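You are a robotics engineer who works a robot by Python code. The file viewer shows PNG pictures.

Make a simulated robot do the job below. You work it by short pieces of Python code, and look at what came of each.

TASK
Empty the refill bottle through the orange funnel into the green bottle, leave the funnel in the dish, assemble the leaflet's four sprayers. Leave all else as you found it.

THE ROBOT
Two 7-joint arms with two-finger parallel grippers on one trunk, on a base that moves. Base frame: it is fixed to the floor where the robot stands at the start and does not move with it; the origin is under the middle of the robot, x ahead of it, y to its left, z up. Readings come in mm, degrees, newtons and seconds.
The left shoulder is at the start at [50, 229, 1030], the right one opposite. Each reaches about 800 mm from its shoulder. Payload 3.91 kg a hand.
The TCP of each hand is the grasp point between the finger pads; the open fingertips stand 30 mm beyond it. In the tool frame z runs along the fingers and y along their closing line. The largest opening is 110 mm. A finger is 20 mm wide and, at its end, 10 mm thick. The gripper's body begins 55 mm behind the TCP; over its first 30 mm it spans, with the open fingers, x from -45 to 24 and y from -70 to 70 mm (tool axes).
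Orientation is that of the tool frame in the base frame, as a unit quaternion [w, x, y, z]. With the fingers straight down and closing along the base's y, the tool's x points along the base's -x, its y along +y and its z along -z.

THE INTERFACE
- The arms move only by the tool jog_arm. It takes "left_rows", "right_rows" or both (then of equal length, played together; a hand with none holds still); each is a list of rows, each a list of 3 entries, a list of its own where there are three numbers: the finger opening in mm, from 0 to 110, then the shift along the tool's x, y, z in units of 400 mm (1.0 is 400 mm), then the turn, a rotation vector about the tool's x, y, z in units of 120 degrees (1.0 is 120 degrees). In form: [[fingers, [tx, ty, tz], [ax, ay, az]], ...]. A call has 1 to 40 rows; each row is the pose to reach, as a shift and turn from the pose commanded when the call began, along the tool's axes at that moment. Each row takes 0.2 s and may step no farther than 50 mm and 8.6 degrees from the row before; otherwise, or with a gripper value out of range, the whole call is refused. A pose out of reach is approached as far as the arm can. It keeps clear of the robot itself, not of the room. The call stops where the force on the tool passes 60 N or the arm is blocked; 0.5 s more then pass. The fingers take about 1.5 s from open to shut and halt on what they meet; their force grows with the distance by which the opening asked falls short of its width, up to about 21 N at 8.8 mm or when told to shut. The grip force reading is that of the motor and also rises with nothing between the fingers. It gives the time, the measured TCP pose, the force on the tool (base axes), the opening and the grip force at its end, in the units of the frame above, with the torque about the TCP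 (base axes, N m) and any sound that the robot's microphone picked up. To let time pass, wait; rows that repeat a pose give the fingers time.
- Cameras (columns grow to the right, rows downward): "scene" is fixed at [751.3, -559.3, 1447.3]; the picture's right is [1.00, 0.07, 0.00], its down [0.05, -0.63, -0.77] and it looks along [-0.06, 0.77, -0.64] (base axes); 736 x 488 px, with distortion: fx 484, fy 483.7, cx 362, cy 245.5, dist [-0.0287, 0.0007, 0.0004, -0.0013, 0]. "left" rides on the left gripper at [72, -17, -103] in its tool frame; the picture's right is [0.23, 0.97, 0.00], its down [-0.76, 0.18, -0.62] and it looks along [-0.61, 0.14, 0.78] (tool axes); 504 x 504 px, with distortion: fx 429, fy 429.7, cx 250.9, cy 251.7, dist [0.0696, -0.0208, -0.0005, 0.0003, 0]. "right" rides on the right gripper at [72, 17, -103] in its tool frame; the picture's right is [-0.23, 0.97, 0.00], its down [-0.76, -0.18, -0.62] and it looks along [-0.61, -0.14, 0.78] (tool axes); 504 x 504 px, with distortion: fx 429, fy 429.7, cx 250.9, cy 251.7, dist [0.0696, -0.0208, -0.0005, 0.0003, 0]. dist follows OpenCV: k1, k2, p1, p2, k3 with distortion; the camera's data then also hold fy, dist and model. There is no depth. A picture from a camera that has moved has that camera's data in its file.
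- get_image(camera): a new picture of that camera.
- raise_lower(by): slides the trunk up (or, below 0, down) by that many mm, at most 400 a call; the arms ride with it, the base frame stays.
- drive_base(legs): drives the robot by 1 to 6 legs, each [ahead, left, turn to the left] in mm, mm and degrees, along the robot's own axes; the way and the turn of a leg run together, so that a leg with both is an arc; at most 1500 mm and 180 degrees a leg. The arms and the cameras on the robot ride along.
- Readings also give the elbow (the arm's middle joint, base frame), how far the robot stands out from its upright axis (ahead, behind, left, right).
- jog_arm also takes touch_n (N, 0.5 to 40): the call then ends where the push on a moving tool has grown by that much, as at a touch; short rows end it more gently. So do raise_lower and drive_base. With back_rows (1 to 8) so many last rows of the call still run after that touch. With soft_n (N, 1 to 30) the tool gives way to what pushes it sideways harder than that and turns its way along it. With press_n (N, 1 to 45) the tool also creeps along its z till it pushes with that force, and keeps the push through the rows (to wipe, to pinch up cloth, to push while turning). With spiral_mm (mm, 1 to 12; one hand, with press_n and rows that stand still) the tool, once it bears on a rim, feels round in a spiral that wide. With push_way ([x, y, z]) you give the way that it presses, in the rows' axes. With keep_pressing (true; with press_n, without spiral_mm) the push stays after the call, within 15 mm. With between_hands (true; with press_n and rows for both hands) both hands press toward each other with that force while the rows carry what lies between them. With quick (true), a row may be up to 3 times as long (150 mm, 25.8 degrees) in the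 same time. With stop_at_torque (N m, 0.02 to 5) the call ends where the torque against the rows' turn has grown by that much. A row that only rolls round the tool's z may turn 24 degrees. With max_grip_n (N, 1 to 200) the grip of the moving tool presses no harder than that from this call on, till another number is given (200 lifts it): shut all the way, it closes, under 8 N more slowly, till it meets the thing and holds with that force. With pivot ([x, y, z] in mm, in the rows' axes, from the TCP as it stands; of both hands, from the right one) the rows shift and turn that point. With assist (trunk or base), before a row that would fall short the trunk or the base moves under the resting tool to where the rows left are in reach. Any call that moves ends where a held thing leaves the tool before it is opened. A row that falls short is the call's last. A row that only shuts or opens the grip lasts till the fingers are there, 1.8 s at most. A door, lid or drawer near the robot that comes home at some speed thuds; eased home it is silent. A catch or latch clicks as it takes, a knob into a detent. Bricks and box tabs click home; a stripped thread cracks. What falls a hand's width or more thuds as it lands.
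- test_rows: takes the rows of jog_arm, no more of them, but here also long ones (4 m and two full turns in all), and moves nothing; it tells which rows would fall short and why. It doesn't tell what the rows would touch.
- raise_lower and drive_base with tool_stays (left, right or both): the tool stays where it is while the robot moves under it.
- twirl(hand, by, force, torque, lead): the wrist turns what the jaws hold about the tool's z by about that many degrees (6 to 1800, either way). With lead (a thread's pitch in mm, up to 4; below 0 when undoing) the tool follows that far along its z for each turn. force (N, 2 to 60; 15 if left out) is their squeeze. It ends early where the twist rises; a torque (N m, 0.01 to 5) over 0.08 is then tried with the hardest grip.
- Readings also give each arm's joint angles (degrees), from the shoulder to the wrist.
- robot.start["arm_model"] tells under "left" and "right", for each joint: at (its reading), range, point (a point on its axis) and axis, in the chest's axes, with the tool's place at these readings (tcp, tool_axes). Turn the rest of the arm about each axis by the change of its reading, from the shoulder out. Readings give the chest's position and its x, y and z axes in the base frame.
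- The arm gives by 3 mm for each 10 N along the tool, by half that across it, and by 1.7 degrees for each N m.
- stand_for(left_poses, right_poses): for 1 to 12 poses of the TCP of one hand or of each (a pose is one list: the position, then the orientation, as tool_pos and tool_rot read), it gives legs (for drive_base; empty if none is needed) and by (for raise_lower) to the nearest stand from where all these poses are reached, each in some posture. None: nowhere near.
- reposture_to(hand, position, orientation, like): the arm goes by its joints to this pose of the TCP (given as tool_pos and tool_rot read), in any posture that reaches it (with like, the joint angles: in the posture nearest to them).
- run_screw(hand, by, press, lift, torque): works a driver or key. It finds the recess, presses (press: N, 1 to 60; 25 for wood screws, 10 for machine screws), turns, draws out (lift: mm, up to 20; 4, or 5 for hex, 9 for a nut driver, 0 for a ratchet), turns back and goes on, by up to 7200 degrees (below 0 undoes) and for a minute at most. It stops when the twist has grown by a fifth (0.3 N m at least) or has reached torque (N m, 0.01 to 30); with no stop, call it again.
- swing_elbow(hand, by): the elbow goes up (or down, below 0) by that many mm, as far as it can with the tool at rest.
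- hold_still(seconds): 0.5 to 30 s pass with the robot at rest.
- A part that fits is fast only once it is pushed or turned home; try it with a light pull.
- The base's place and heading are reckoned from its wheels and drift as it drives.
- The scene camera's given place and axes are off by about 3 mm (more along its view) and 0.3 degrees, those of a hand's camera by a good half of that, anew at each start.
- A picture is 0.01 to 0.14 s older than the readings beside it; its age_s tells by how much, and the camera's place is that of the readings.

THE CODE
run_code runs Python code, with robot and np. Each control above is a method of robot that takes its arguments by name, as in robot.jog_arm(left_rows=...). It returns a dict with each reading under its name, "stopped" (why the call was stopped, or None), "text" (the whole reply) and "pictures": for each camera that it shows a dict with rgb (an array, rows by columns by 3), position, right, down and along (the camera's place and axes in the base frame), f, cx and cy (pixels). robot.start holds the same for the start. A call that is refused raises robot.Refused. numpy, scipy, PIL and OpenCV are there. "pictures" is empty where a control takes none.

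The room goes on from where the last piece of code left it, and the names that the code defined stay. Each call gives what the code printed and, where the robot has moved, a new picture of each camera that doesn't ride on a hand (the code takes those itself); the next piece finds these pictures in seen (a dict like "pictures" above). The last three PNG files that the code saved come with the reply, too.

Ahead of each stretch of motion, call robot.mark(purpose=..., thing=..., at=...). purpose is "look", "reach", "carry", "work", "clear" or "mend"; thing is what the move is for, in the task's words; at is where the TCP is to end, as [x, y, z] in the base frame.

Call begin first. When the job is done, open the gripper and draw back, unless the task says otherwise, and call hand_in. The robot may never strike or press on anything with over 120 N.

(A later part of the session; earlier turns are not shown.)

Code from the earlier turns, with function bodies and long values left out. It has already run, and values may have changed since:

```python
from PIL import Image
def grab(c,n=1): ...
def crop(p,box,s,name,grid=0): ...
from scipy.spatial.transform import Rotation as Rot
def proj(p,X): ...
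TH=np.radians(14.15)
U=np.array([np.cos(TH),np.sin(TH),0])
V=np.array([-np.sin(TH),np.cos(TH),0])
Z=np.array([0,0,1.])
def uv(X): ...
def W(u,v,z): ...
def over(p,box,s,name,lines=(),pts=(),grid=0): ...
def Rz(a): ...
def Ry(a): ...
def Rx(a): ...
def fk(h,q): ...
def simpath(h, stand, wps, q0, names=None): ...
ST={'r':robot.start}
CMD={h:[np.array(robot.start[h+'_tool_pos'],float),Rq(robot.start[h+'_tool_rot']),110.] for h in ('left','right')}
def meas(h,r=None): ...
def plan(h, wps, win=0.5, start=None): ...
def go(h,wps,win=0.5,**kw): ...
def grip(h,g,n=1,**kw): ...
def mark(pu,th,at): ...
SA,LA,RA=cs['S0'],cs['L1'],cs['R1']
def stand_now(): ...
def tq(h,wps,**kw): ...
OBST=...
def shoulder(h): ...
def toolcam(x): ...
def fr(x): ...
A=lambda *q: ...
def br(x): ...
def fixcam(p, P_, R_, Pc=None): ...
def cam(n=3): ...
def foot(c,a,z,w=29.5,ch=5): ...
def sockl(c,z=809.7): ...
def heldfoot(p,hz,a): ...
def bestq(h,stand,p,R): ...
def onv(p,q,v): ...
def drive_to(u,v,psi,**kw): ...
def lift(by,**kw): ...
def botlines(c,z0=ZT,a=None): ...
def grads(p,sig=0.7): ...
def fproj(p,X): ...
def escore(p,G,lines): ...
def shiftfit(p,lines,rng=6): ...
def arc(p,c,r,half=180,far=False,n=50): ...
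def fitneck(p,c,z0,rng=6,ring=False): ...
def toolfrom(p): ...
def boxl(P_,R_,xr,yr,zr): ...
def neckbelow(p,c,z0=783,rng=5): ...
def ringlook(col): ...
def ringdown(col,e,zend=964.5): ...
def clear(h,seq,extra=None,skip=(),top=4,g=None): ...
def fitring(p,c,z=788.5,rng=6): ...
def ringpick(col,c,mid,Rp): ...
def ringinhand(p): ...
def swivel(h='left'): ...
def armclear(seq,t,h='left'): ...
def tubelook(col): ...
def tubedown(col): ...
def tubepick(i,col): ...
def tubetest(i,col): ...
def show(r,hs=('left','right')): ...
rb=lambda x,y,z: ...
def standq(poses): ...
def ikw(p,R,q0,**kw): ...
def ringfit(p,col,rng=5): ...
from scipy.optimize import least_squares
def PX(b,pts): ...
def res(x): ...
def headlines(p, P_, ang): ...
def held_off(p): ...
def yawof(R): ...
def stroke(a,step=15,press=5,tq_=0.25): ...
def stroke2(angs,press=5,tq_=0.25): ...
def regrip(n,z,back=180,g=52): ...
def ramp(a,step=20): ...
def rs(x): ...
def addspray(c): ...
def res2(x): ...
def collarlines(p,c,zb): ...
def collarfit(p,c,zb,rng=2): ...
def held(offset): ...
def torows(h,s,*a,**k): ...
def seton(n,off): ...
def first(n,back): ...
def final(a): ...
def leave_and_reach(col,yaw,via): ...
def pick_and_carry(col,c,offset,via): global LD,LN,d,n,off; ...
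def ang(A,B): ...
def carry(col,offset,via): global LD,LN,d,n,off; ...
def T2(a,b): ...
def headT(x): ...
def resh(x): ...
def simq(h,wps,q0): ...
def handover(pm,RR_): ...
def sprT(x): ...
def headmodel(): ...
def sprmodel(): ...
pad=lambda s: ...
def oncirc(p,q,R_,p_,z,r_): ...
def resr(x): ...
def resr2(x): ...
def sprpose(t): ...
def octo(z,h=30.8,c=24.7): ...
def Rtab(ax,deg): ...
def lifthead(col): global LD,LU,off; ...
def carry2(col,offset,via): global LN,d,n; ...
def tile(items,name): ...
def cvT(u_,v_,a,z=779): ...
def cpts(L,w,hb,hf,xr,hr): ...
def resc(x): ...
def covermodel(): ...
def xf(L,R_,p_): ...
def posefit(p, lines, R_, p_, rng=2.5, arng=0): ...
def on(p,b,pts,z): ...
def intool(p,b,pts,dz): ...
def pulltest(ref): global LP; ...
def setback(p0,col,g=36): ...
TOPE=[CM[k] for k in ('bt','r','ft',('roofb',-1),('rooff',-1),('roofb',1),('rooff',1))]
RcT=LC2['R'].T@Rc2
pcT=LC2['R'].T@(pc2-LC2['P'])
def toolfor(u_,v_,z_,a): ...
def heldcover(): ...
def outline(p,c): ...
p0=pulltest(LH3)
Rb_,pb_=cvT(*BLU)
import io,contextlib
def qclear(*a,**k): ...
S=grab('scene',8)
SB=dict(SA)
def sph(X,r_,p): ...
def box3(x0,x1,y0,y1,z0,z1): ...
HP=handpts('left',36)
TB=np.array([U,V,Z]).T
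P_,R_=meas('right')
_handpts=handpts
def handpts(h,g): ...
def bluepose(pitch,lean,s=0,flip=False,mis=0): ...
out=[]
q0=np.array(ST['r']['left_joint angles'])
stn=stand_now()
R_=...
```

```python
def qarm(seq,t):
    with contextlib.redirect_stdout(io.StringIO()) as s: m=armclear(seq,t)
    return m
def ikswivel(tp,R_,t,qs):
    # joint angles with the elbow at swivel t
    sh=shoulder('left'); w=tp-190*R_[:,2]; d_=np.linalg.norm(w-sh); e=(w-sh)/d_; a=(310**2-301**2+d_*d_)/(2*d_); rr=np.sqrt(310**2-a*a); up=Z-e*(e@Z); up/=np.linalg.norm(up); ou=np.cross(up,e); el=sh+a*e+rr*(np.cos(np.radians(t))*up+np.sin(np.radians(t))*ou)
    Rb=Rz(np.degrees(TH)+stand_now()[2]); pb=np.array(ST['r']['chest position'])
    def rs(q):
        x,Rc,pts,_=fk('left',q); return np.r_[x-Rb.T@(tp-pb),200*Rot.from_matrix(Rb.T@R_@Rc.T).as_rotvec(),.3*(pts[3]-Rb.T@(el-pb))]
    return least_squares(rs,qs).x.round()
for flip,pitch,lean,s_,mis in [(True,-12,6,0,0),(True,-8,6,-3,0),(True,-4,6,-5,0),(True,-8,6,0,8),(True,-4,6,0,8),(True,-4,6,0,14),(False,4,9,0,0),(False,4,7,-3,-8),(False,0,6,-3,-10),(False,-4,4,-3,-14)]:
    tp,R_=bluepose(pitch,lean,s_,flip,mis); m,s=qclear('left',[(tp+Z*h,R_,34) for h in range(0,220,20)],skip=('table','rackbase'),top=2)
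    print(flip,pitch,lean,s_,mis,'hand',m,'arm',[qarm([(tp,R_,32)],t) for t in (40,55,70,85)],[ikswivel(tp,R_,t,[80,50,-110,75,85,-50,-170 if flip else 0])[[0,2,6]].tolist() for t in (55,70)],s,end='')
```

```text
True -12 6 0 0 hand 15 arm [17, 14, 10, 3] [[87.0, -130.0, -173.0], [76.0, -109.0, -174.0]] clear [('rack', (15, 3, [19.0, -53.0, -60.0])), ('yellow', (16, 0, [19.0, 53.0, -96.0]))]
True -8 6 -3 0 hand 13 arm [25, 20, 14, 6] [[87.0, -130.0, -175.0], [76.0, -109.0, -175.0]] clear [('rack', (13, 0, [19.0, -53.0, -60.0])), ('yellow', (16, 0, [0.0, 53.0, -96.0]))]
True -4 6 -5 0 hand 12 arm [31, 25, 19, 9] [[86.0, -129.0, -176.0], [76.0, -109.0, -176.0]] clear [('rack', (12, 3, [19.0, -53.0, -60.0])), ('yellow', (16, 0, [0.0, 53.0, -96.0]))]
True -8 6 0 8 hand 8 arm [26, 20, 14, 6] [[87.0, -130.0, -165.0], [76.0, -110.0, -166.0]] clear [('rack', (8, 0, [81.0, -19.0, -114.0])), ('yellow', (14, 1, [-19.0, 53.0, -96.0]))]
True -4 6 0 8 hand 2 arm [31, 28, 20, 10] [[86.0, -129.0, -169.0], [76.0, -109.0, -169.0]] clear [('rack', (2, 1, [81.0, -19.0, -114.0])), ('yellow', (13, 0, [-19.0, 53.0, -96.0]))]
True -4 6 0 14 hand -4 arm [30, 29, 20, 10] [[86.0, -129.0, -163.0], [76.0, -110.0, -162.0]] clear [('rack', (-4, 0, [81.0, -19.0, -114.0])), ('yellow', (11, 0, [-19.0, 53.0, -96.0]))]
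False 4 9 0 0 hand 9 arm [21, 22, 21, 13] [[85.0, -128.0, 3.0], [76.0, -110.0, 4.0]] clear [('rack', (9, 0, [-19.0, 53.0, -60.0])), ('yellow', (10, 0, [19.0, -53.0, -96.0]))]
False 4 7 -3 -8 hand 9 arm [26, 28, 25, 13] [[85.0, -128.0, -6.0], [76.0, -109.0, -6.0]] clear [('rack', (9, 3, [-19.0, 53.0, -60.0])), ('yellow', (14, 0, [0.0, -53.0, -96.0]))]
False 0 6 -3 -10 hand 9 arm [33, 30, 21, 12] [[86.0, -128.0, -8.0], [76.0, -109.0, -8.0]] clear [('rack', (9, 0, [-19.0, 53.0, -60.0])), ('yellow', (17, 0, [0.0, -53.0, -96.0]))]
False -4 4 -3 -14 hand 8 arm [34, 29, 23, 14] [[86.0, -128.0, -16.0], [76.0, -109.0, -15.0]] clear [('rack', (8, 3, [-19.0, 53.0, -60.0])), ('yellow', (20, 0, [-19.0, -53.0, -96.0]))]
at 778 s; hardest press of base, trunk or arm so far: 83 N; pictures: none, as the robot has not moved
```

```python
S=grab('scene',3)
Image.fromarray(S['rgb']).resize((1472,976),Image.BICUBIC).save('a.png')
print(proj(S,W(962,330,790)),proj(S,W(670,328,790)))
print(TOPE, RcT, pcT)
```

```text
[431. 172.] [320.4 182.6]
[array([[32.7,  8.9, 16.5],
       [32.7,  8. , 16.5],
       [32.7,  7. , 16.5],
       [32.7,  6.1, 16.5],
       [32.7,  5.2, 16.5],
       [32.7,  4.2, 16.5],
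       [32.7,  3.3, 16.5],
       [32.7,  2.3, 16.5],
       [32.7,  1.4, 16.5],
       [32.7,  0.5, 16.5],
       [32.7, -0.5, 16.5],
       [32.7, -1.4, 16.5],
       [32.7, -2.3, 16.5],
       [32.7, -3.3, 16.5],
       [32.7, -4.2, 16.5],
       [32.7, -5.2, 16.5],
       [32.7, -6.1, 16.5],
       [32.7, -7. , 16.5],
       [32.7, -8. , 16.5],
       [32.7, -8.9, 16.5]]), array([[ 4.1,  8.9, 20.8],
       [ 4.1,  8. , 20.8],
       [ 4.1,  7. , 20.8],
       [ 4.1,  6.1, 20.8],
       [ 4.1,  5.2, 20.8],
       [ 4.1,  4.2, 20.8],
       [ 4.1,  3.3, 20.8],
       [ 4.1,  2.3, 20.8],
       [ 4.1,  1.4, 20.8],
       [ 4.1,  0.5, 20.8],
       [ 4.1, -0.5, 20.8],
       [ 4.1, -1.4, 20.8],
       [ 4.1, -2.3, 20.8],
       [ 4.1, -3.3, 20.8],
       [ 4.1, -4.2, 20.8],
       [ 4.1, -5.2, 20.8],
       [ 4.1, -6.1, 20.8],
       [ 4.1, -7. , 20.8],
       [ 4.1, -8. , 20.8],
       [ 4.1, -8.9, 20.8]]), array([[-32.7,   8.9,  14.9],
       [-32.7,   8. ,  14.9],
       [-32.7,   7. ,  14.9],
       [-32.7,   6.1,  14.9],
       [-32.7,   5.2,  14.9],
       [-32.7,   4.2,  14.9],
       [-32.7,   3.3,  14.9],
       [-32.7,   2.3,  14.9],
       [-32.7,   1.4,  14.9],
       [-32.7,   0.5,  14.9],
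       [-32.7,  -0.5,  14.9],
       [-32.7,  -1.4,  14.9],
       [-32.7,  -2.3,  14.9],
       [-32.7,  -3.3,  14.9],
       [-32.7,  -4.2,  14.9],
       [-32.7,  -5.2,  14.9],
       [-32.7,  -6.1,  14.9],
       [-32.7,  -7. ,  14.9],
       [-32.7,  -8. ,  14.9],
       [-32.7,  -8.9,  14.9]]), array([[ 30.4, -10.6,  16.9],
       [ 29.2, -10.6,  17.1],
       [ 27.9, -10.6,  17.3],
       [ 26.6, -10.6,  17.5],
       [ 25.4, -10.6,  17.6],
       [ 24.1, -10.6,  17.8],
       [ 22.8, -10.6,  18. ],
       [ 21.6, -10.6,  18.2],
       [ 20.3, -10.6,  18.4],
       [ 19. , -10.6,  18.6],
       [ 17.8, -10.6,  18.8],
       [ 16.5, -10.6,  19. ],
       [ 15.2, -10.6,  19.2],
       [ 14. , -10.6,  19.3],
       [ 12.7, -10.6,  19.5],
       [ 11.5, -10.6,  19.7],
       [ 10.2, -10.6,  19.9],
       [  8.9, -10.6,  20.1],
       [  7.7, -10.6,  20.3],
       [  6.4, -10.6,  20.5]]), array([[  1.2, -10.6,  20.4],
       [ -0.5, -10.6,  20.1],
       [ -2.1, -10.6,  19.8],
       [ -3.7, -10.6,  19.6],
       [ -5.4, -10.6,  19.3],
       [ -7. , -10.6,  19. ],
       [ -8.6, -10.6,  18.8],
       [-10.2, -10.6,  18.5],
       [-11.9, -10.6,  18.2],
       [-13.5, -10.6,  18. ],
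       [-15.1, -10.6,  17.7],
       [-16.7, -10.6,  17.4],
       [-18.4, -10.6,  17.2],
       [-20. , -10.6,  16.9],
       [-21.6, -10.6,  16.7],
       [-23.3, -10.6,  16.4],
       [-24.9, -10.6,  16.1],
       [-26.5, -10.6,  15.9],
       [-28.1, -10.6,  15.6],
       [-29.8, -10.6,  15.3]]), array([[30.4, 10.6, 16.9],
       [29.2, 10.6, 17.1],
       [27.9, 10.6, 17.3],
       [26.6, 10.6, 17.5],
       [25.4, 10.6, 17.6],
       [24.1, 10.6, 17.8],
       [22.8, 10.6, 18. ],
       [21.6, 10.6, 18.2],
       [20.3, 10.6, 18.4],
       [19. , 10.6, 18.6],
       [17.8, 10.6, 18.8],
       [16.5, 10.6, 19. ],
       [15.2, 10.6, 19.2],
       [14. , 10.6, 19.3],
       [12.7, 10.6, 19.5],
       [11.5, 10.6, 19.7],
       [10.2, 10.6, 19.9],
       [ 8.9, 10.6, 20.1],
       [ 7.7, 10.6, 20.3],
       [ 6.4, 10.6, 20.5]]), array([[  1.2,  10.6,  20.4],
       [ -0.5,  10.6,  20.1],
       [ -2.1,  10.6,  19.8],
       [ -3.7,  10.6,  19.6],
       [ -5.4,  10.6,  19.3],
       [ -7. ,  10.6,  19. ],
       [ -8.6,  10.6,  18.8],
       [-10.2,  10.6,  18.5],
       [-11.9,  10.6,  18.2],
       [-13.5,  10.6,  18. ],
       [-15.1,  10.6,  17.7],
       [-16.7,  10.6,  17.4],
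       [-18.4,  10.6,  17.2],
       [-20. ,  10.6,  16.9],
       [-21.6,  10.6,  16.7],
       [-23.3,  10.6,  16.4],
       [-24.9,  10.6,  16.1],
       [-26.5,  10.6,  15.9],
       [-28.1,  10.6,  15.6],
       [-29.8,  10.6,  15.3]])] [[ 0.8  0.   0.6]
 [ 0.  -1.   0. ]
 [ 0.6 -0.  -0.8]] [-9.5  0.1 34.4]
at 782 s; hardest press of base, trunk or arm so far: 83 N; pictures: a.png
```

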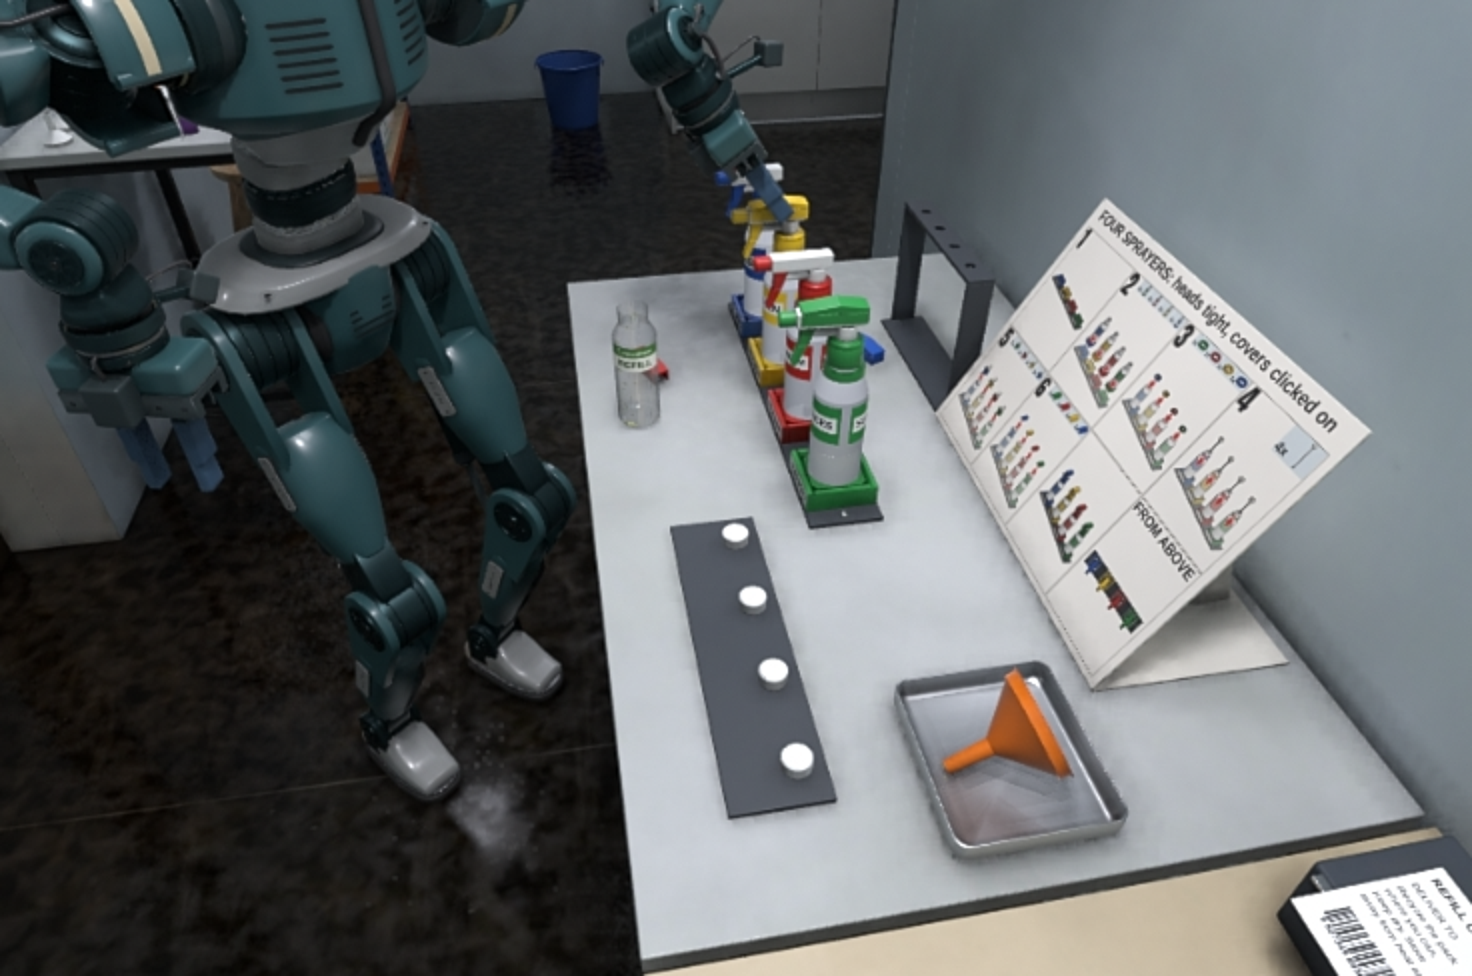

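```python
tpB,RB=bluepose(0,6,-3,False,-10)
print(uv(tpB),yawof(RB),RB.round(2), swivel())
p0,R0c=CMD['left'][0].copy(),CMD['left'][1].copy()
hov=tpB.copy(); hov[2]=1075
wps=[(p0+Z*60,None,34,120),(hov,RB,34,160,40),(tpB+Z*60,RB,34,120)]
seq=plan('left',wps); print(len(seq))
clear('left',seq[3:],top=6)
for t in (45,55,65,77): armclear(seq,t)
print(tq('left',wps))
q0=ST['r']['left_joint angles']
simpath('left',stand_now(),[(w[0],w[1] if w[1] is not None else R0c) for w in wps]+[(tpB,RB)],q0)
for t in (45,55,65,77): print(t,ikswivel(tpB,RB,t,np.array([60,40,-110,90,40,-60,-8.])))
```

```text
[957.7 332.6 814.4] -77.52557410399505 [[-0.5  0.9  0.1]
 [ 0.9  0.4  0.1]
 [ 0.   0.1 -1. ]] 76.76254069953777
27
clear [('rack', (9, 22, [-19.0, 53.0, -60.0])), ('yellow', (22, 23, [0.0, -53.0, -60.0])), ('yellowN', (23, 23, [0.0, -53.0, -96.0])), ('yellowH', (23, 20, [0.0, -53.0, -96.0])), ('blueH', (24, 23, [81.0, -19.0, -114.0])), ('blueN', (25, 23, [81.0, -19.0, -114.0]))]
arm clear at swivel 45 (53, 'yellowH', 26, 36, array([ 817.,  531., 1249.]))
arm clear at swivel 55 (53, 'yellowH', 26, 36, array([ 820.,  551., 1228.]))
arm clear at swivel 65 (53, 'yellowH', 26, 36, array([ 821.,  567., 1205.]))
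arm clear at swivel 77 (53, 'yellowH', 26, 36, array([ 818.,  581., 1174.]))
(27, 'every row is in reach')
  0 err 0 worst 0 [ 111.   47. -110.  120.   68.  -95.  -64.] elb [ 813.  577. 1290.] wr [ 713.  298. 1239.]
  1 err 0 worst 0 [ 102.   53. -100.   80.   91.  -90.   -8.] elb [ 818.  604. 1257.] wr [ 938.  328. 1264.]
  2 err 0 worst 0 [ 72.  49. -91.  73.  77. -73.  -7.] elb [ 814.  588. 1151.] wr [ 938.  328. 1063.]
  3 err 0 worst 0 [ 64.  45. -87.  65.  73. -67. -10.] elb [ 805.  573. 1116.] wr [ 938.  328. 1003.]
45 [  90.   36. -140.   65.  109.  -45.  -10.]
55 [  86.   40. -128.   65.   99.  -51.   -8.]
65 [  80.   43. -116.   65.   90.  -56.   -8.]
77 [  71.   45. -100.   65.   81.  -62.   -8.]
at 785 s; hardest press of base, trunk or arm so far: 83 N; pictures: scene
```

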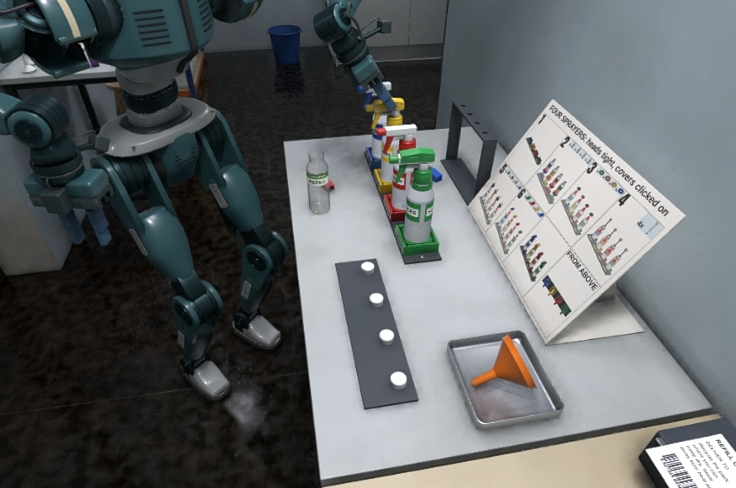

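```python
mid=tpB.copy(); mid[2]=975
mark('reach','blue cover',tpB)
wps=[(p0+Z*62,None,34,120),(hov,RB,34,160,40),(mid,RB,34,140)]
r=go('left',wps)
print(swivel())
LB=cam(3)
rk=[np.array([W(1022.5,172,954),W(1022.5,395,954),W(1056,395,954),W(1056,172,954),W(1022.5,172,954)])]
over(LB,(0,0,504,504),2,'a.png',lines=xf(TOPE,Rb_,pb_)+rk)
```

```text
left uvz [956.  333.5 974.6] cmd-err [-1.7  0.9 -0.4] 0.2 deg gap 33.7 gf 0.0 F [-0.4 -0.2 -0.3] T [-0.01, -0.02, -0.03] q [ 90.  53. -99.  80.  85. -80.  -6.] elb [ 821.  603. 1210.]
t 789.9 stopped: None | left joints allow a turn about the tool's z of: [160.0, -180.0] / hardest press of base, trunk or arm so far: 83 N / stops so far: 1
   chest z 1214.3 right q [ 48.  97. -63. 132.]
83.13542887516478
at 791 s; hardest press of base, trunk or arm so far: 83 N; pictures: scene, a.png
```

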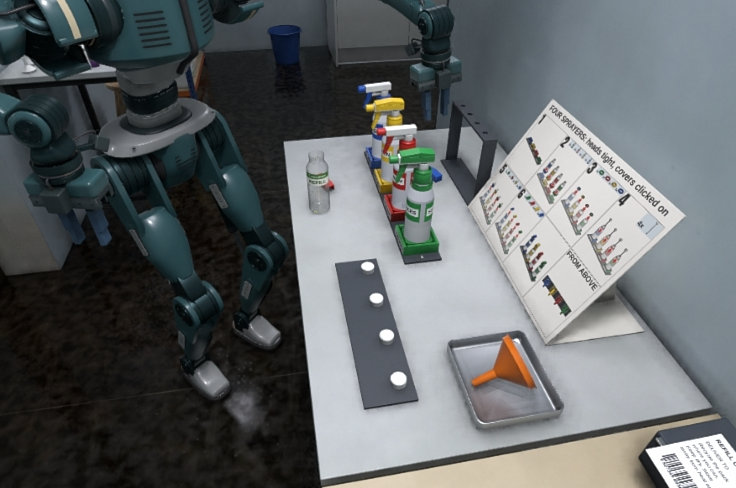

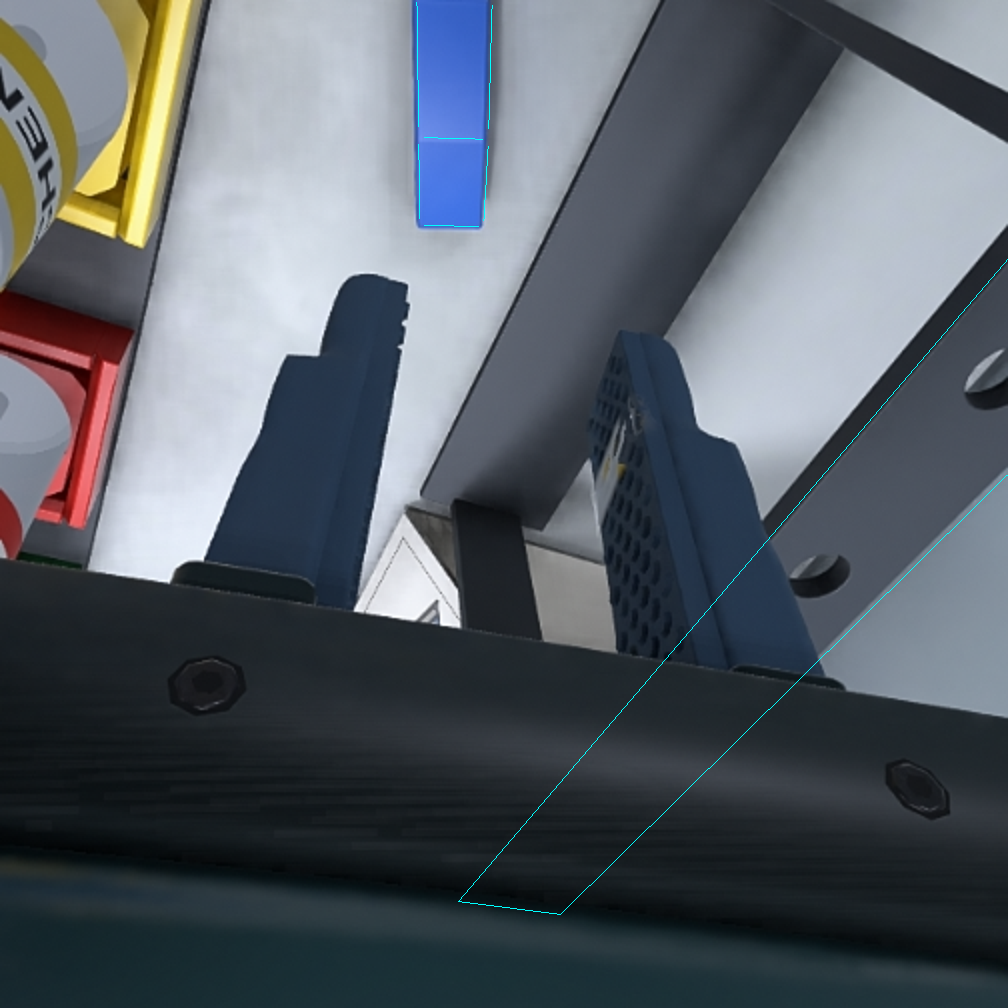

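```python
Rn,pn,sc=posefit(LB,TOPE,Rb_,pb_,2.5,2); print(uv(pn),uv(pb_),np.degrees(np.arctan2(Rn[:,0]@V,Rn[:,0]@U)),sc)
seq=plan('left',[(tpB,RB,34,60)])
clear('left',seq,top=6)
for t in (55,65,75,83,90,97): armclear(seq,t)
S=grab('scene',3); crop(S,(350,0,510,200),5,'a.png')
```

```text
[961.1 329.  779. ] [961.9 330.5 779. ] -67.3 5.091391530159073
clear [('table', (3, 15, [-5.0, -23.0, 25.0])), ('rack', (9, 8, [-19.0, 53.0, -60.0])), ('yellow', (17, 15, [0.0, -53.0, -96.0])), ('blue', (17, 15, [81.0, -19.0, -114.0])), ('rackbase', (19, 15, [-5.0, 23.0, 25.0])), ('yellowH', (22, 15, [0.0, 0.0, -190.0]))]
arm clear at swivel 55 (30, 'blueH', 15, 36, array([ 818.,  536., 1185.]))
arm clear at swivel 65 (24, 'blueH', 15, 36, array([ 817.,  552., 1164.]))
arm clear at swivel 75 (18, 'blueH', 15, 36, array([ 813.,  564., 1142.]))
arm clear at swivel 83 (13, 'blueH', 15, 36, array([ 808.,  572., 1123.]))
arm clear at swivel 90 (8, 'blueH', 15, 36, array([ 803.,  576., 1107.]))
arm clear at swivel 97 (2, 'blueH', 15, 36, array([ 796.,  579., 1090.]))
at 794 s; hardest press of base, trunk or arm so far: 83 N; pictures: a.png
```

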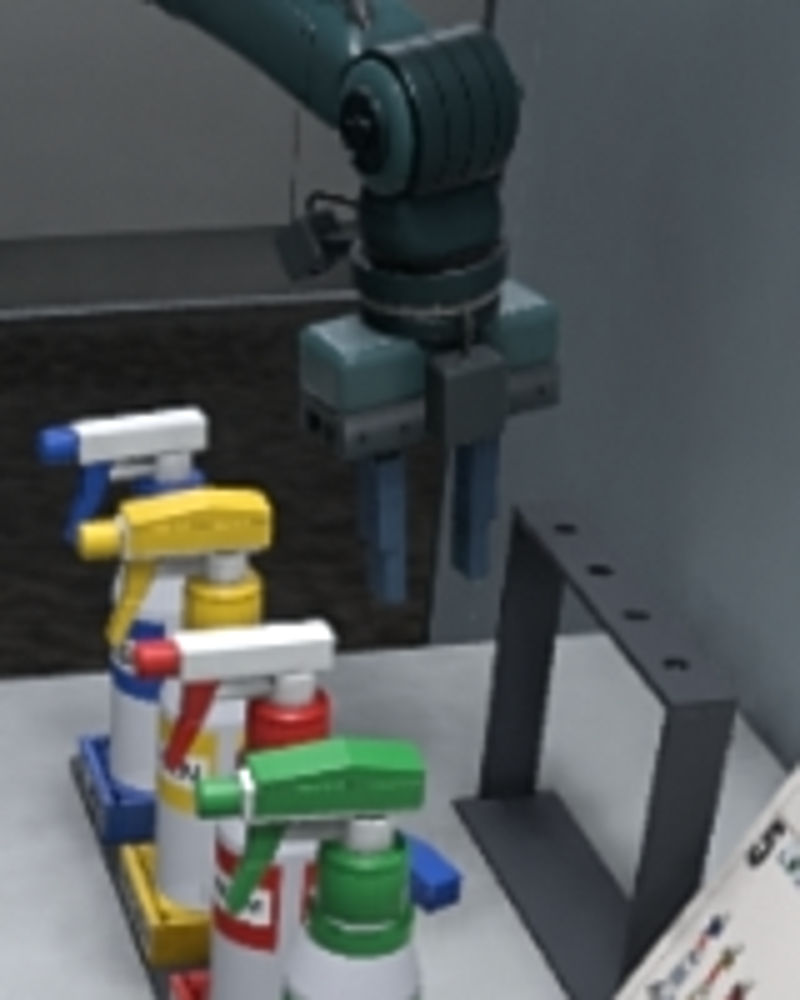

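```python
r=robot.swing_elbow(hand='left',by=62); ST['r']=r; show(r,['left']); print(swivel(), r['text'][:200])
Rb_,pb_=Rn,(pb_+pn)/2
tpB,RB=bluepose(0,6,-3,False,-10)
sw=swivel()
seq=plan('left',[(tpB+Z*48,RB,34,25)])
clear('left',seq,top=4); m=armclear(seq,sw)
if sw<68 and not r['stopped']:
    r=go('left',[(tpB+Z*48,RB,34,25)],win=0.2,touch_n=4)
    print(swivel())
LB2=cam(3)
over(LB2,(0,0,504,504),2,'a.png',lines=xf(TOPE,Rb_,pb_))
S=grab('scene',3); crop(S,(350,20,510,220),5,'b.png')
```

```text
left uvz [955.9 334.1 974.3] cmd-err [-1.9  1.5 -0.7] 0.2 deg gap 33.7 gf 0.0 F [-0.1 -0.1 -0.6] T [-0.01, -0.01, -0.01] q [ 107.   48. -128.   80.  100.  -67.   -6.] elb [ 819.  584. 1275.]
t 798.5 stopped: None | hardest press of base, trunk or arm so far: 83 N / stops so far: 1
   chest z 1219.8 right q [ 47.  96. -64. 132.]
62.491860315548514 time_s: 798.5
left_tool_pos: [845.2, 557.6, 974.3]
left_tool_rot: [0.026, 0.525, 0.85, 0.045]
left_contact_force: [-0.1, -0.1, -0.6]
left_torque: [-0.01, -0.01, -0.01]
left_finger_gap: 33.7
left_grip_
clear [('rack', (10, 24, [-19.0, 53.0, -60.0])), ('yellow', (20, 24, [0.0, -53.0, -60.0])), ('yellowN', (22, 19, [0.0, -53.0, -96.0])), ('blueN', (22, 23, [81.0, -19.0, -114.0]))]
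arm clear at swivel 62 (46, 'yellowH', 24, 36, array([ 820.,  559., 1204.]))
left uvz [955.6 333.5 861. ] cmd-err [-1.7  1.7 -1.4] 0.3 deg gap 33.7 gf 0.0 F [-0.2  0.3  0.8] T [0.01, 0.02, -0.03] q [  89.   45. -122.   71.   94.  -58.   -6.] elb [ 822.  561. 1202.]
t 804.0 stopped: None | left joints allow a turn about the tool's z of: [160.0, -180.0] / hardest press of base, trunk or arm so far: 83 N / stops so far: 1
   chest z 1218.0 right q [ 47.  96. -64. 132.]
62.78633970559419
at 806 s; hardest press of base, trunk or arm so far: 83 N; pictures: scene, a.png, b.png
```

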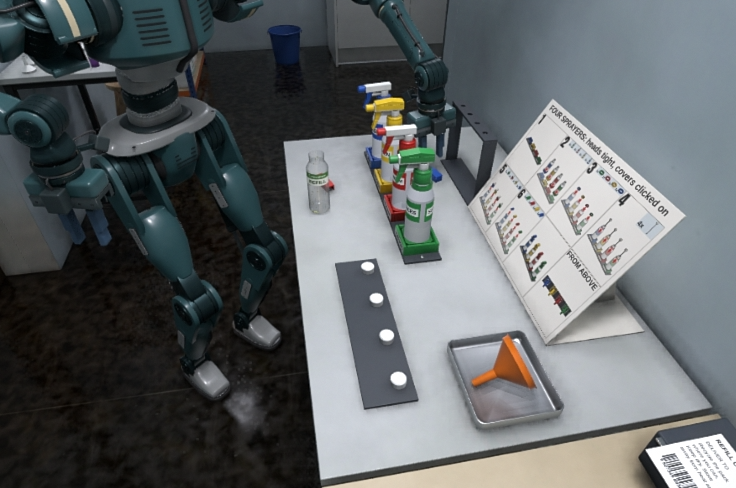

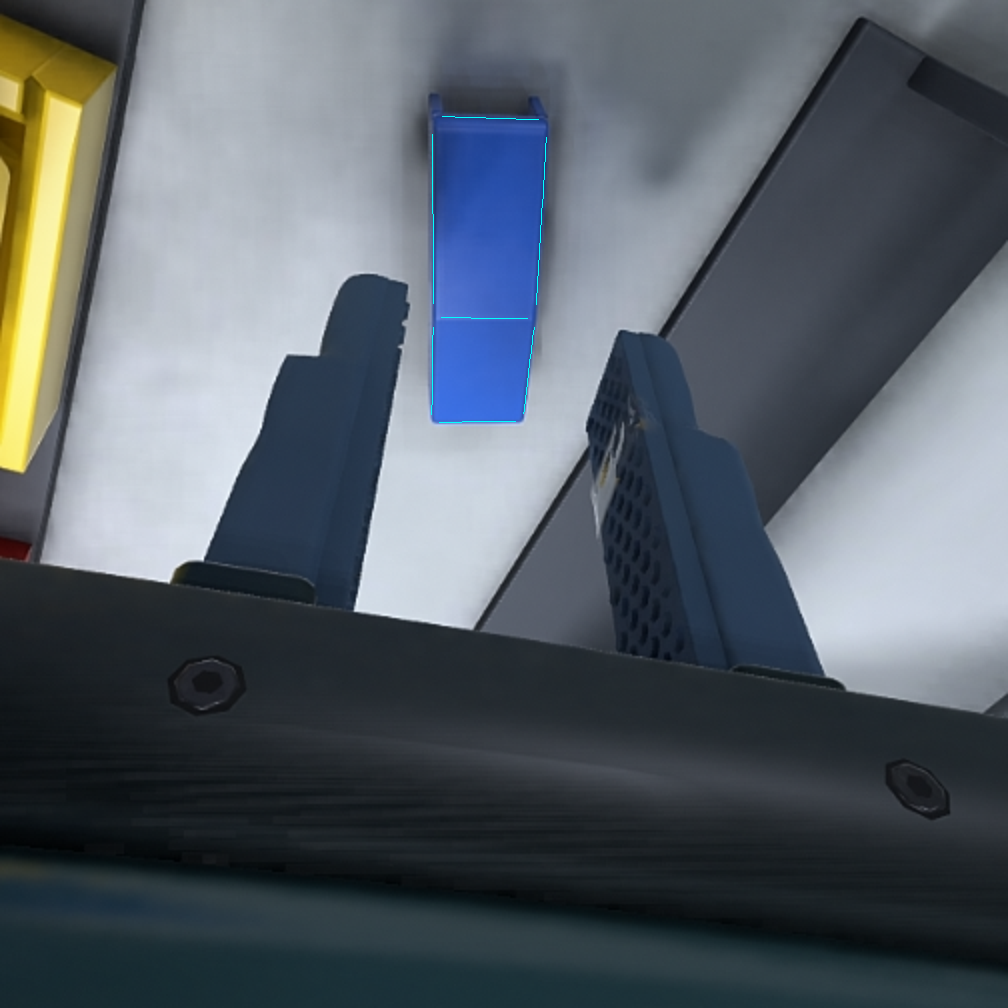

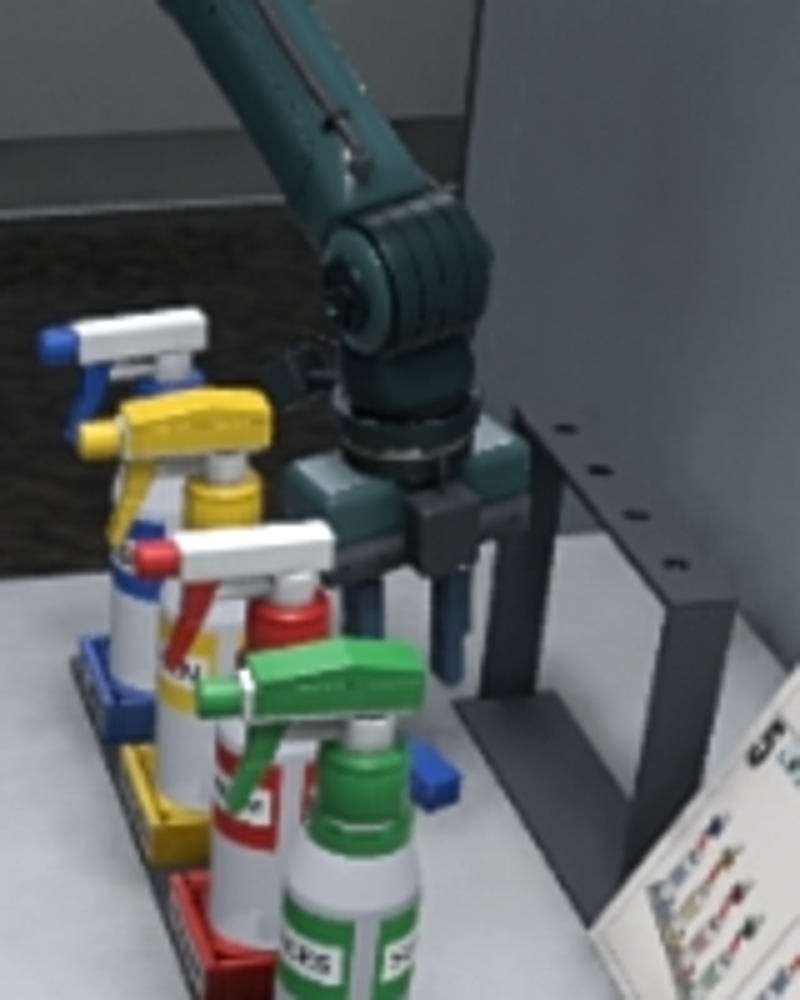

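```python
Rn,pn,sc=posefit(LB2,TOPE,Rb_,pb_,2,1.5); print(uv(pn),uv(pb_),np.degrees(np.arctan2(Rn[:,0]@V,Rn[:,0]@U)),sc)
Rb_,pb_=Rn,pn
tpB2,_=bluepose(0,6,-3,False,-10)
err=meas('left')[0]-CMD['left'][0]
tgt=tpB2-err+U*0.6
print(uv(tgt),err.round(1))
r=go('left',[(tgt+Z*30,RB,34,25),(tgt,RB,34,25)],win=0.2,touch_n=4)
LB3=cam(3)
if not r['stopped']:
    print('off',(LB3['P']-tpB2).round(1))
    r=grip('left',0)
LB4=cam(3)
over(LB3,(100,60,400,330),3,'a.png',lines=xf(TOPE,Rb_,pb_)); over(LB4,(100,60,400,330),3,'b.png',lines=xf(TOPE,Rb_,pb_))
```

```text
[961.7 329.3 779. ] [961.5 329.7 779. ] -67.3 5.294245789104096
[959.8 329.7 815.9] [-2.1  1.2 -1.4]
left uvz [958.5 330.5 814.4] cmd-err [-1.3  0.8 -1.5] 0.3 deg gap 33.7 gf 0.0 F [0.1 0.4 0.4] T [-0.01, 0.0, 0.02] q [  82.   41. -121.   64.   94.  -54.   -8.] elb [ 815.  541. 1173.]
t 811.4 stopped: None | left joints allow a turn about the tool's z of: [160.0, -180.0] / hardest press of base, trunk or arm so far: 83 N / stops so far: 1
   chest z 1218.0 right q [ 47.  96. -64. 132.]
off [ 1.4 -0.   0.2]
left uvz [959.1 331.7 814.8] cmd-err [-0.7  2.  -1.1] 0.3 deg gap 21.0 gf 20.7 F [1.1 0.  0.2] T [-0.02, -0.02, -0.02] q [  82.   41. -121.   64.   94.  -54.   -8.] elb [ 815.  544. 1174.]
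t 812.6 stopped: None | left joints allow a turn about the tool's z of: [160.0, -180.0] / hardest press of base, trunk or arm so far: 83 N / stops so far: 1
   chest z 1218.1 right q [ 47.  96. -64. 132.]
at 813 s; hardest press of base, trunk or arm so far: 83 N; pictures: scene, a.png, b.png
```

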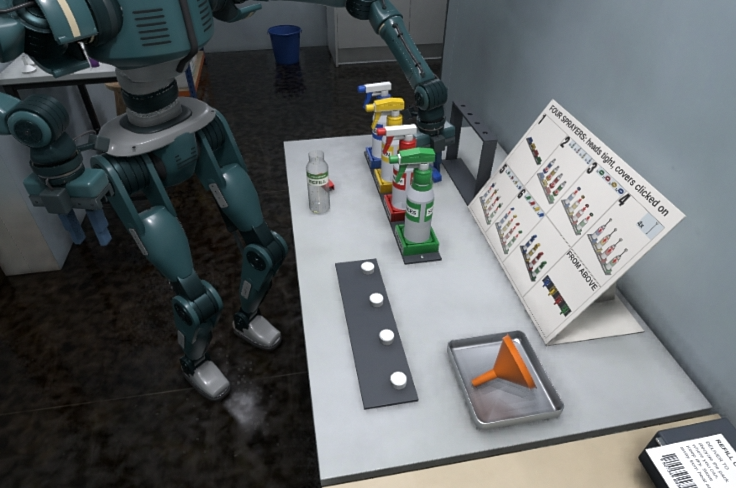

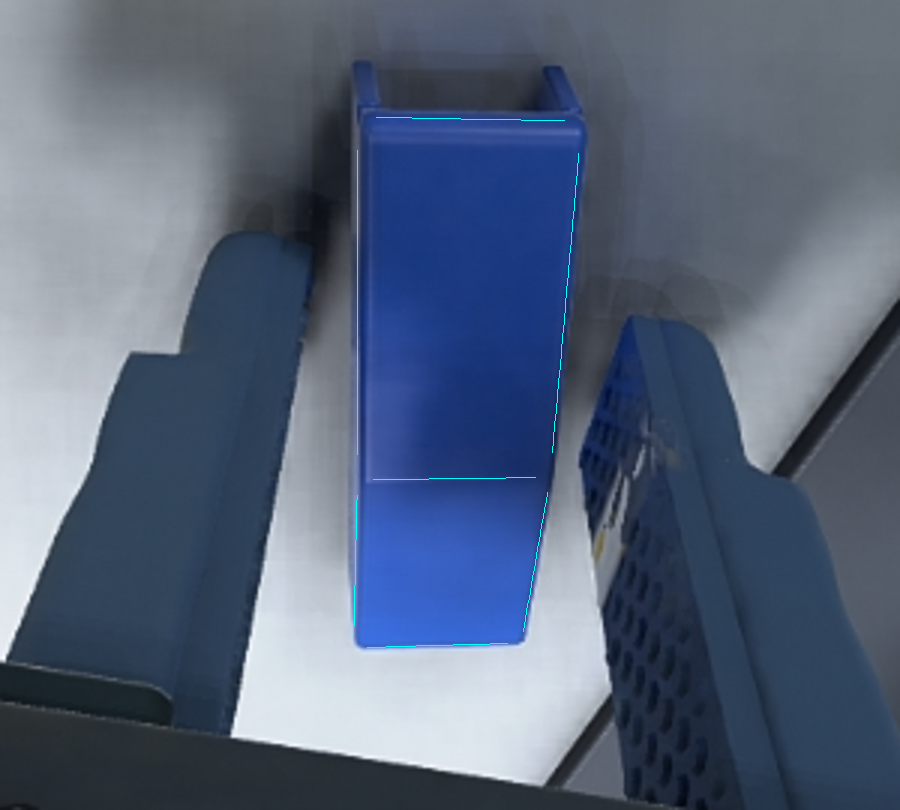

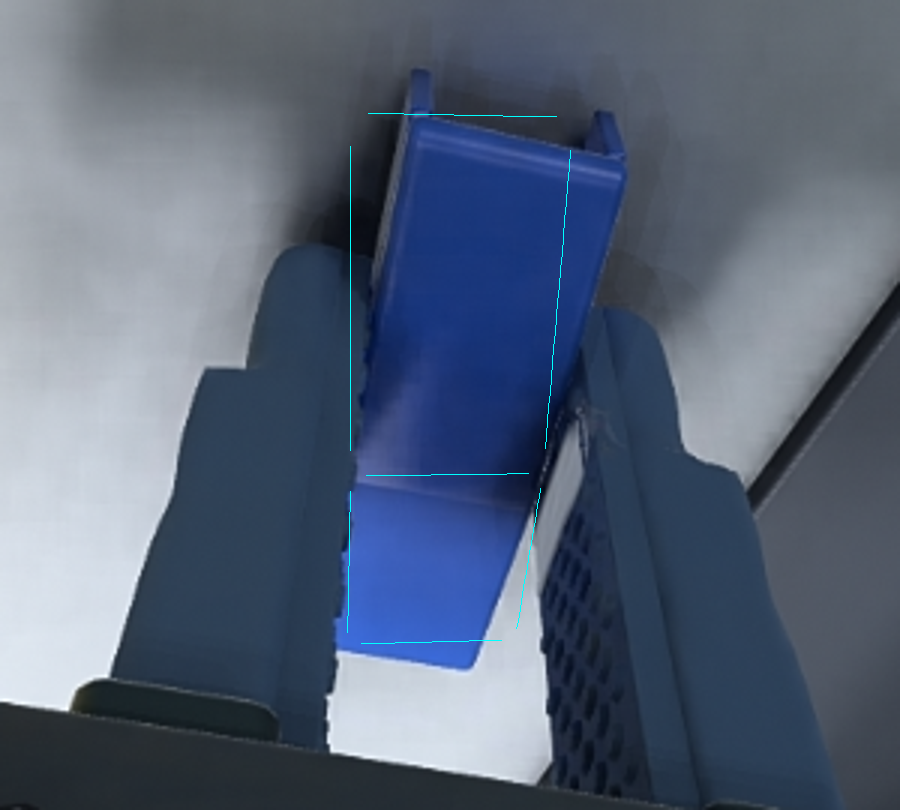

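```python
def handfit(p,R0_,p0_):
    G=grads(p); best=(-1,)
    for pit in np.arange(-3,3.01,.5):
        Rc_=Ry(pit)@R0_
        D=np.array([[a,b,c] for a in np.arange(-2,2.01,.25) for b in np.arange(-.75,.76,.25) for c in np.arange(-2.5,2.51,.25)])+p0_
        Dw=p['P']+D@p['R'].T
        sc=escore(p,G,[(l@(p['R']@Rc_).T)[None]+Dw[:,None] for l in TOPE]); k=sc.argmax()
        if sc[k]>best[0]: best=(sc[k],pit,D[k],Rc_)
    return best
print((LB4['R'].T@Rb_).round(2),(LB4['R'].T@(pb_-LB4['P'])).round(1))
b=handfit(LB4,np.diag([-1,1,-1.]),np.array([-3,0,35.]));print(b)
over(LB4,(100,60,400,330),3,'a.png',lines=xf(TOPE,LB4['R']@b[3],LB4['P']+LB4['R']@b[2]))
RcT,pcT=b[3],b[2]
tH,RH=toolfor(847.5-14.3*np.cos(np.radians(6)),420.5-14.3*np.sin(np.radians(6)),1034,6); print(uv(tH),yawof(RH))
```

```text
[[-1.   0.2  0. ]
 [ 0.2  1.   0.1]
 [ 0.   0.1 -1. ]] [-2.4 -2.2 36.2]
(np.float64(4.537571528497503), np.float64(-1.5), array([-4.,  0., 35.]), array([[-1.,  0.,  0.],
       [ 0.,  1.,  0.],
       [-0.,  0., -1.]]))
[ 830.2  418.7 1069.1] 5.995344415720432
at 813 s; hardest press of base, trunk or arm so far: 83 N; pictures: a.png
```

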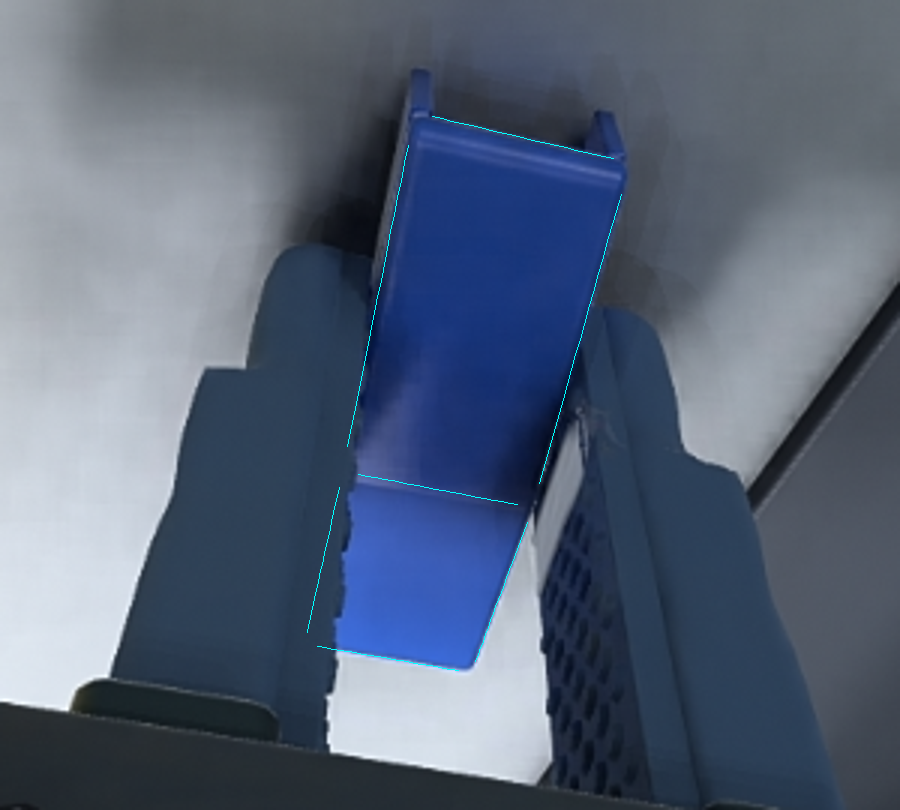

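```python
RcT=Ry(-0.5)@np.diag([-1,1,-1.]); pcT=np.array([-3.8,0,35.])
tH,RH=toolfor(862,380,1034,6)
p0=CMD['left'][0].copy(); up1=p0-U*1.2; up1[2]=975; up2=p0-U*25+V*12; up2[2]=1066
Rm=Rot.from_matrix(RB)*Rot.from_rotvec(.45*Rot.from_matrix(RB.T@RH).as_rotvec())
wps=[(p0-U*1.2+Z*15,RB,0,60),(up1,RB,0,90),(up2,Rm.as_matrix(),0,110,40),(tH,RH,0,110,40)]
seq=plan('left',wps); print(len(seq))
m=clear('left',seq[3:],extra=heldcover(),skip=('table',),top=6,g=21); armclear(seq,63); t=tq('left',wps); print(t)
if m>=8 and 'every row' in t[1]:
    mark('carry','blue cover',toolfor(833.3,419,989.5,6)[0])
    r=go('left',wps)
    LH=cam(4)
    Rh,ph=cvT(847.5,420.5,6,942.5)
    over(LH,(0,0,504,504),2,'a.png',lines=xf(headmodel(),Rh,ph)+xf(TOPE,LH['R']@RcT,LH['P']+LH['R']@pcT))
```

```text
23
clear [('rack', (8, 0, [-19.0, 53.0, -60.0])), ('yellow', (19, 0, [0.0, -53.0, -78.0])), ('yellowN', (23, 1, [0.0, -53.0, -96.0])), ('yellowH', (23, 0, [0.0, -53.0, -96.0])), ('blueN', (24, 0, [81.0, -19.0, -114.0])), ('blueH', (24, 0, [81.0, -19.0, -114.0]))]
arm clear at swivel 63 (30, 'blueH', 0, 36, array([ 817.,  546., 1171.]))
(23, 'every row is in reach')
left uvz [ 857.4  379.4 1068.7] cmd-err [-1.2 -0.2 -0.3] 0.1 deg gap 21.0 gf 21.2 F [-0.4  0.5  0.2] T [0.0, 0.0, -0.02] q [ 121.   64. -122.  106.  102.  -84.   88.] elb [ 796.  674. 1289.]
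t 821.3 stopped: None | left joints allow a turn about the tool's z of: [260.0, -80.0] / hardest press of base, trunk or arm so far: 83 N / stops so far: 1
   chest z 1219.2 right q [ 47.  96. -64. 132.]
at 822 s; hardest press of base, trunk or arm so far: 83 N; pictures: scene, a.png
```

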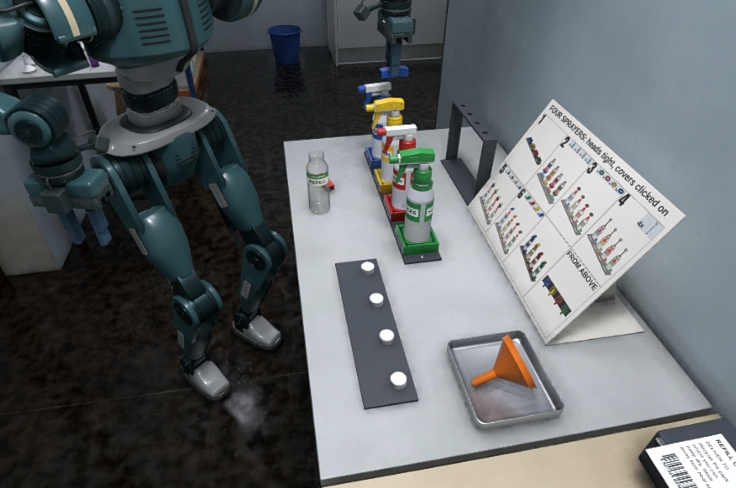

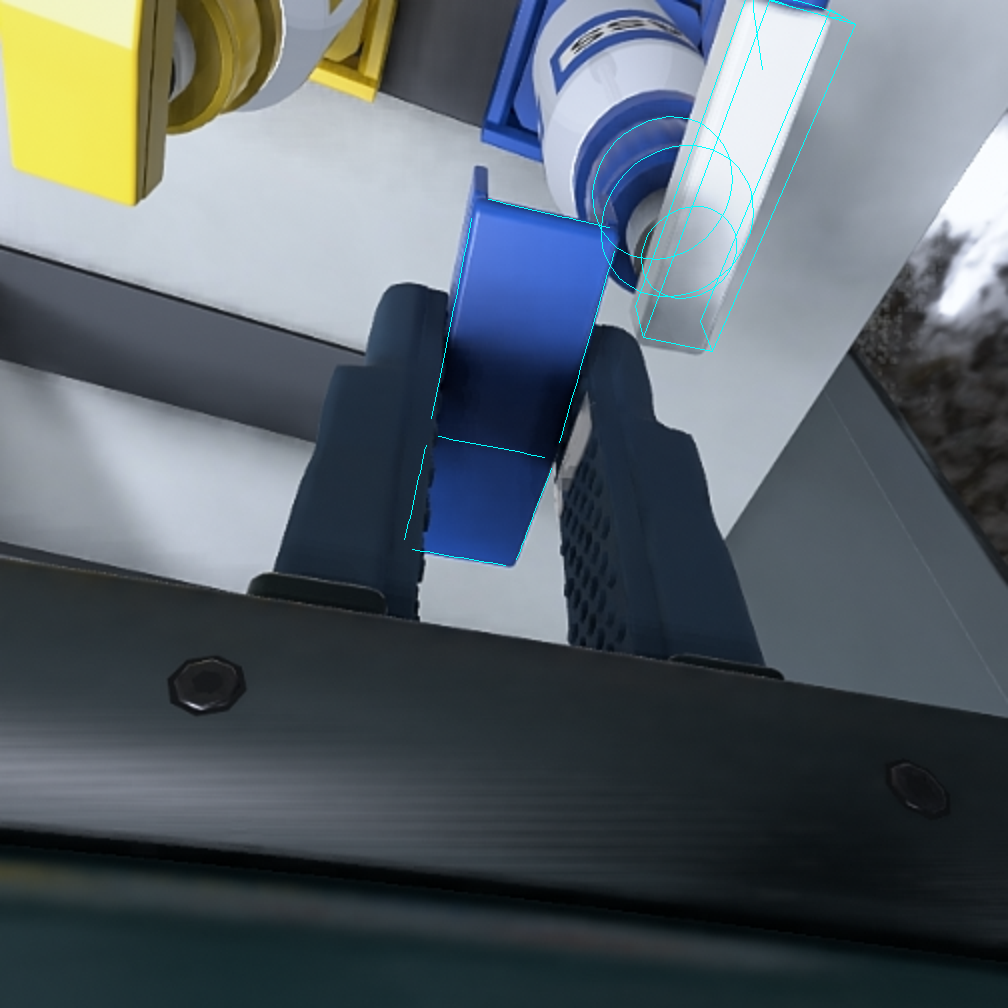

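```python
bH=((280,0,440,190),5); crop(LH,*bH,'a.png')
b=handfit(LH,np.diag([-1,1,-1.]),np.array([-3.8,0,35.]));print(b)
```

```text
(np.float64(5.218571245313305), np.float64(-2.5), array([-5. ,  0.5, 36.5]), array([[-1.,  0.,  0.],
       [ 0.,  1.,  0.],
       [-0.,  0., -1.]]))
at 822 s; hardest press of base, trunk or arm so far: 83 N; pictures: a.png
```

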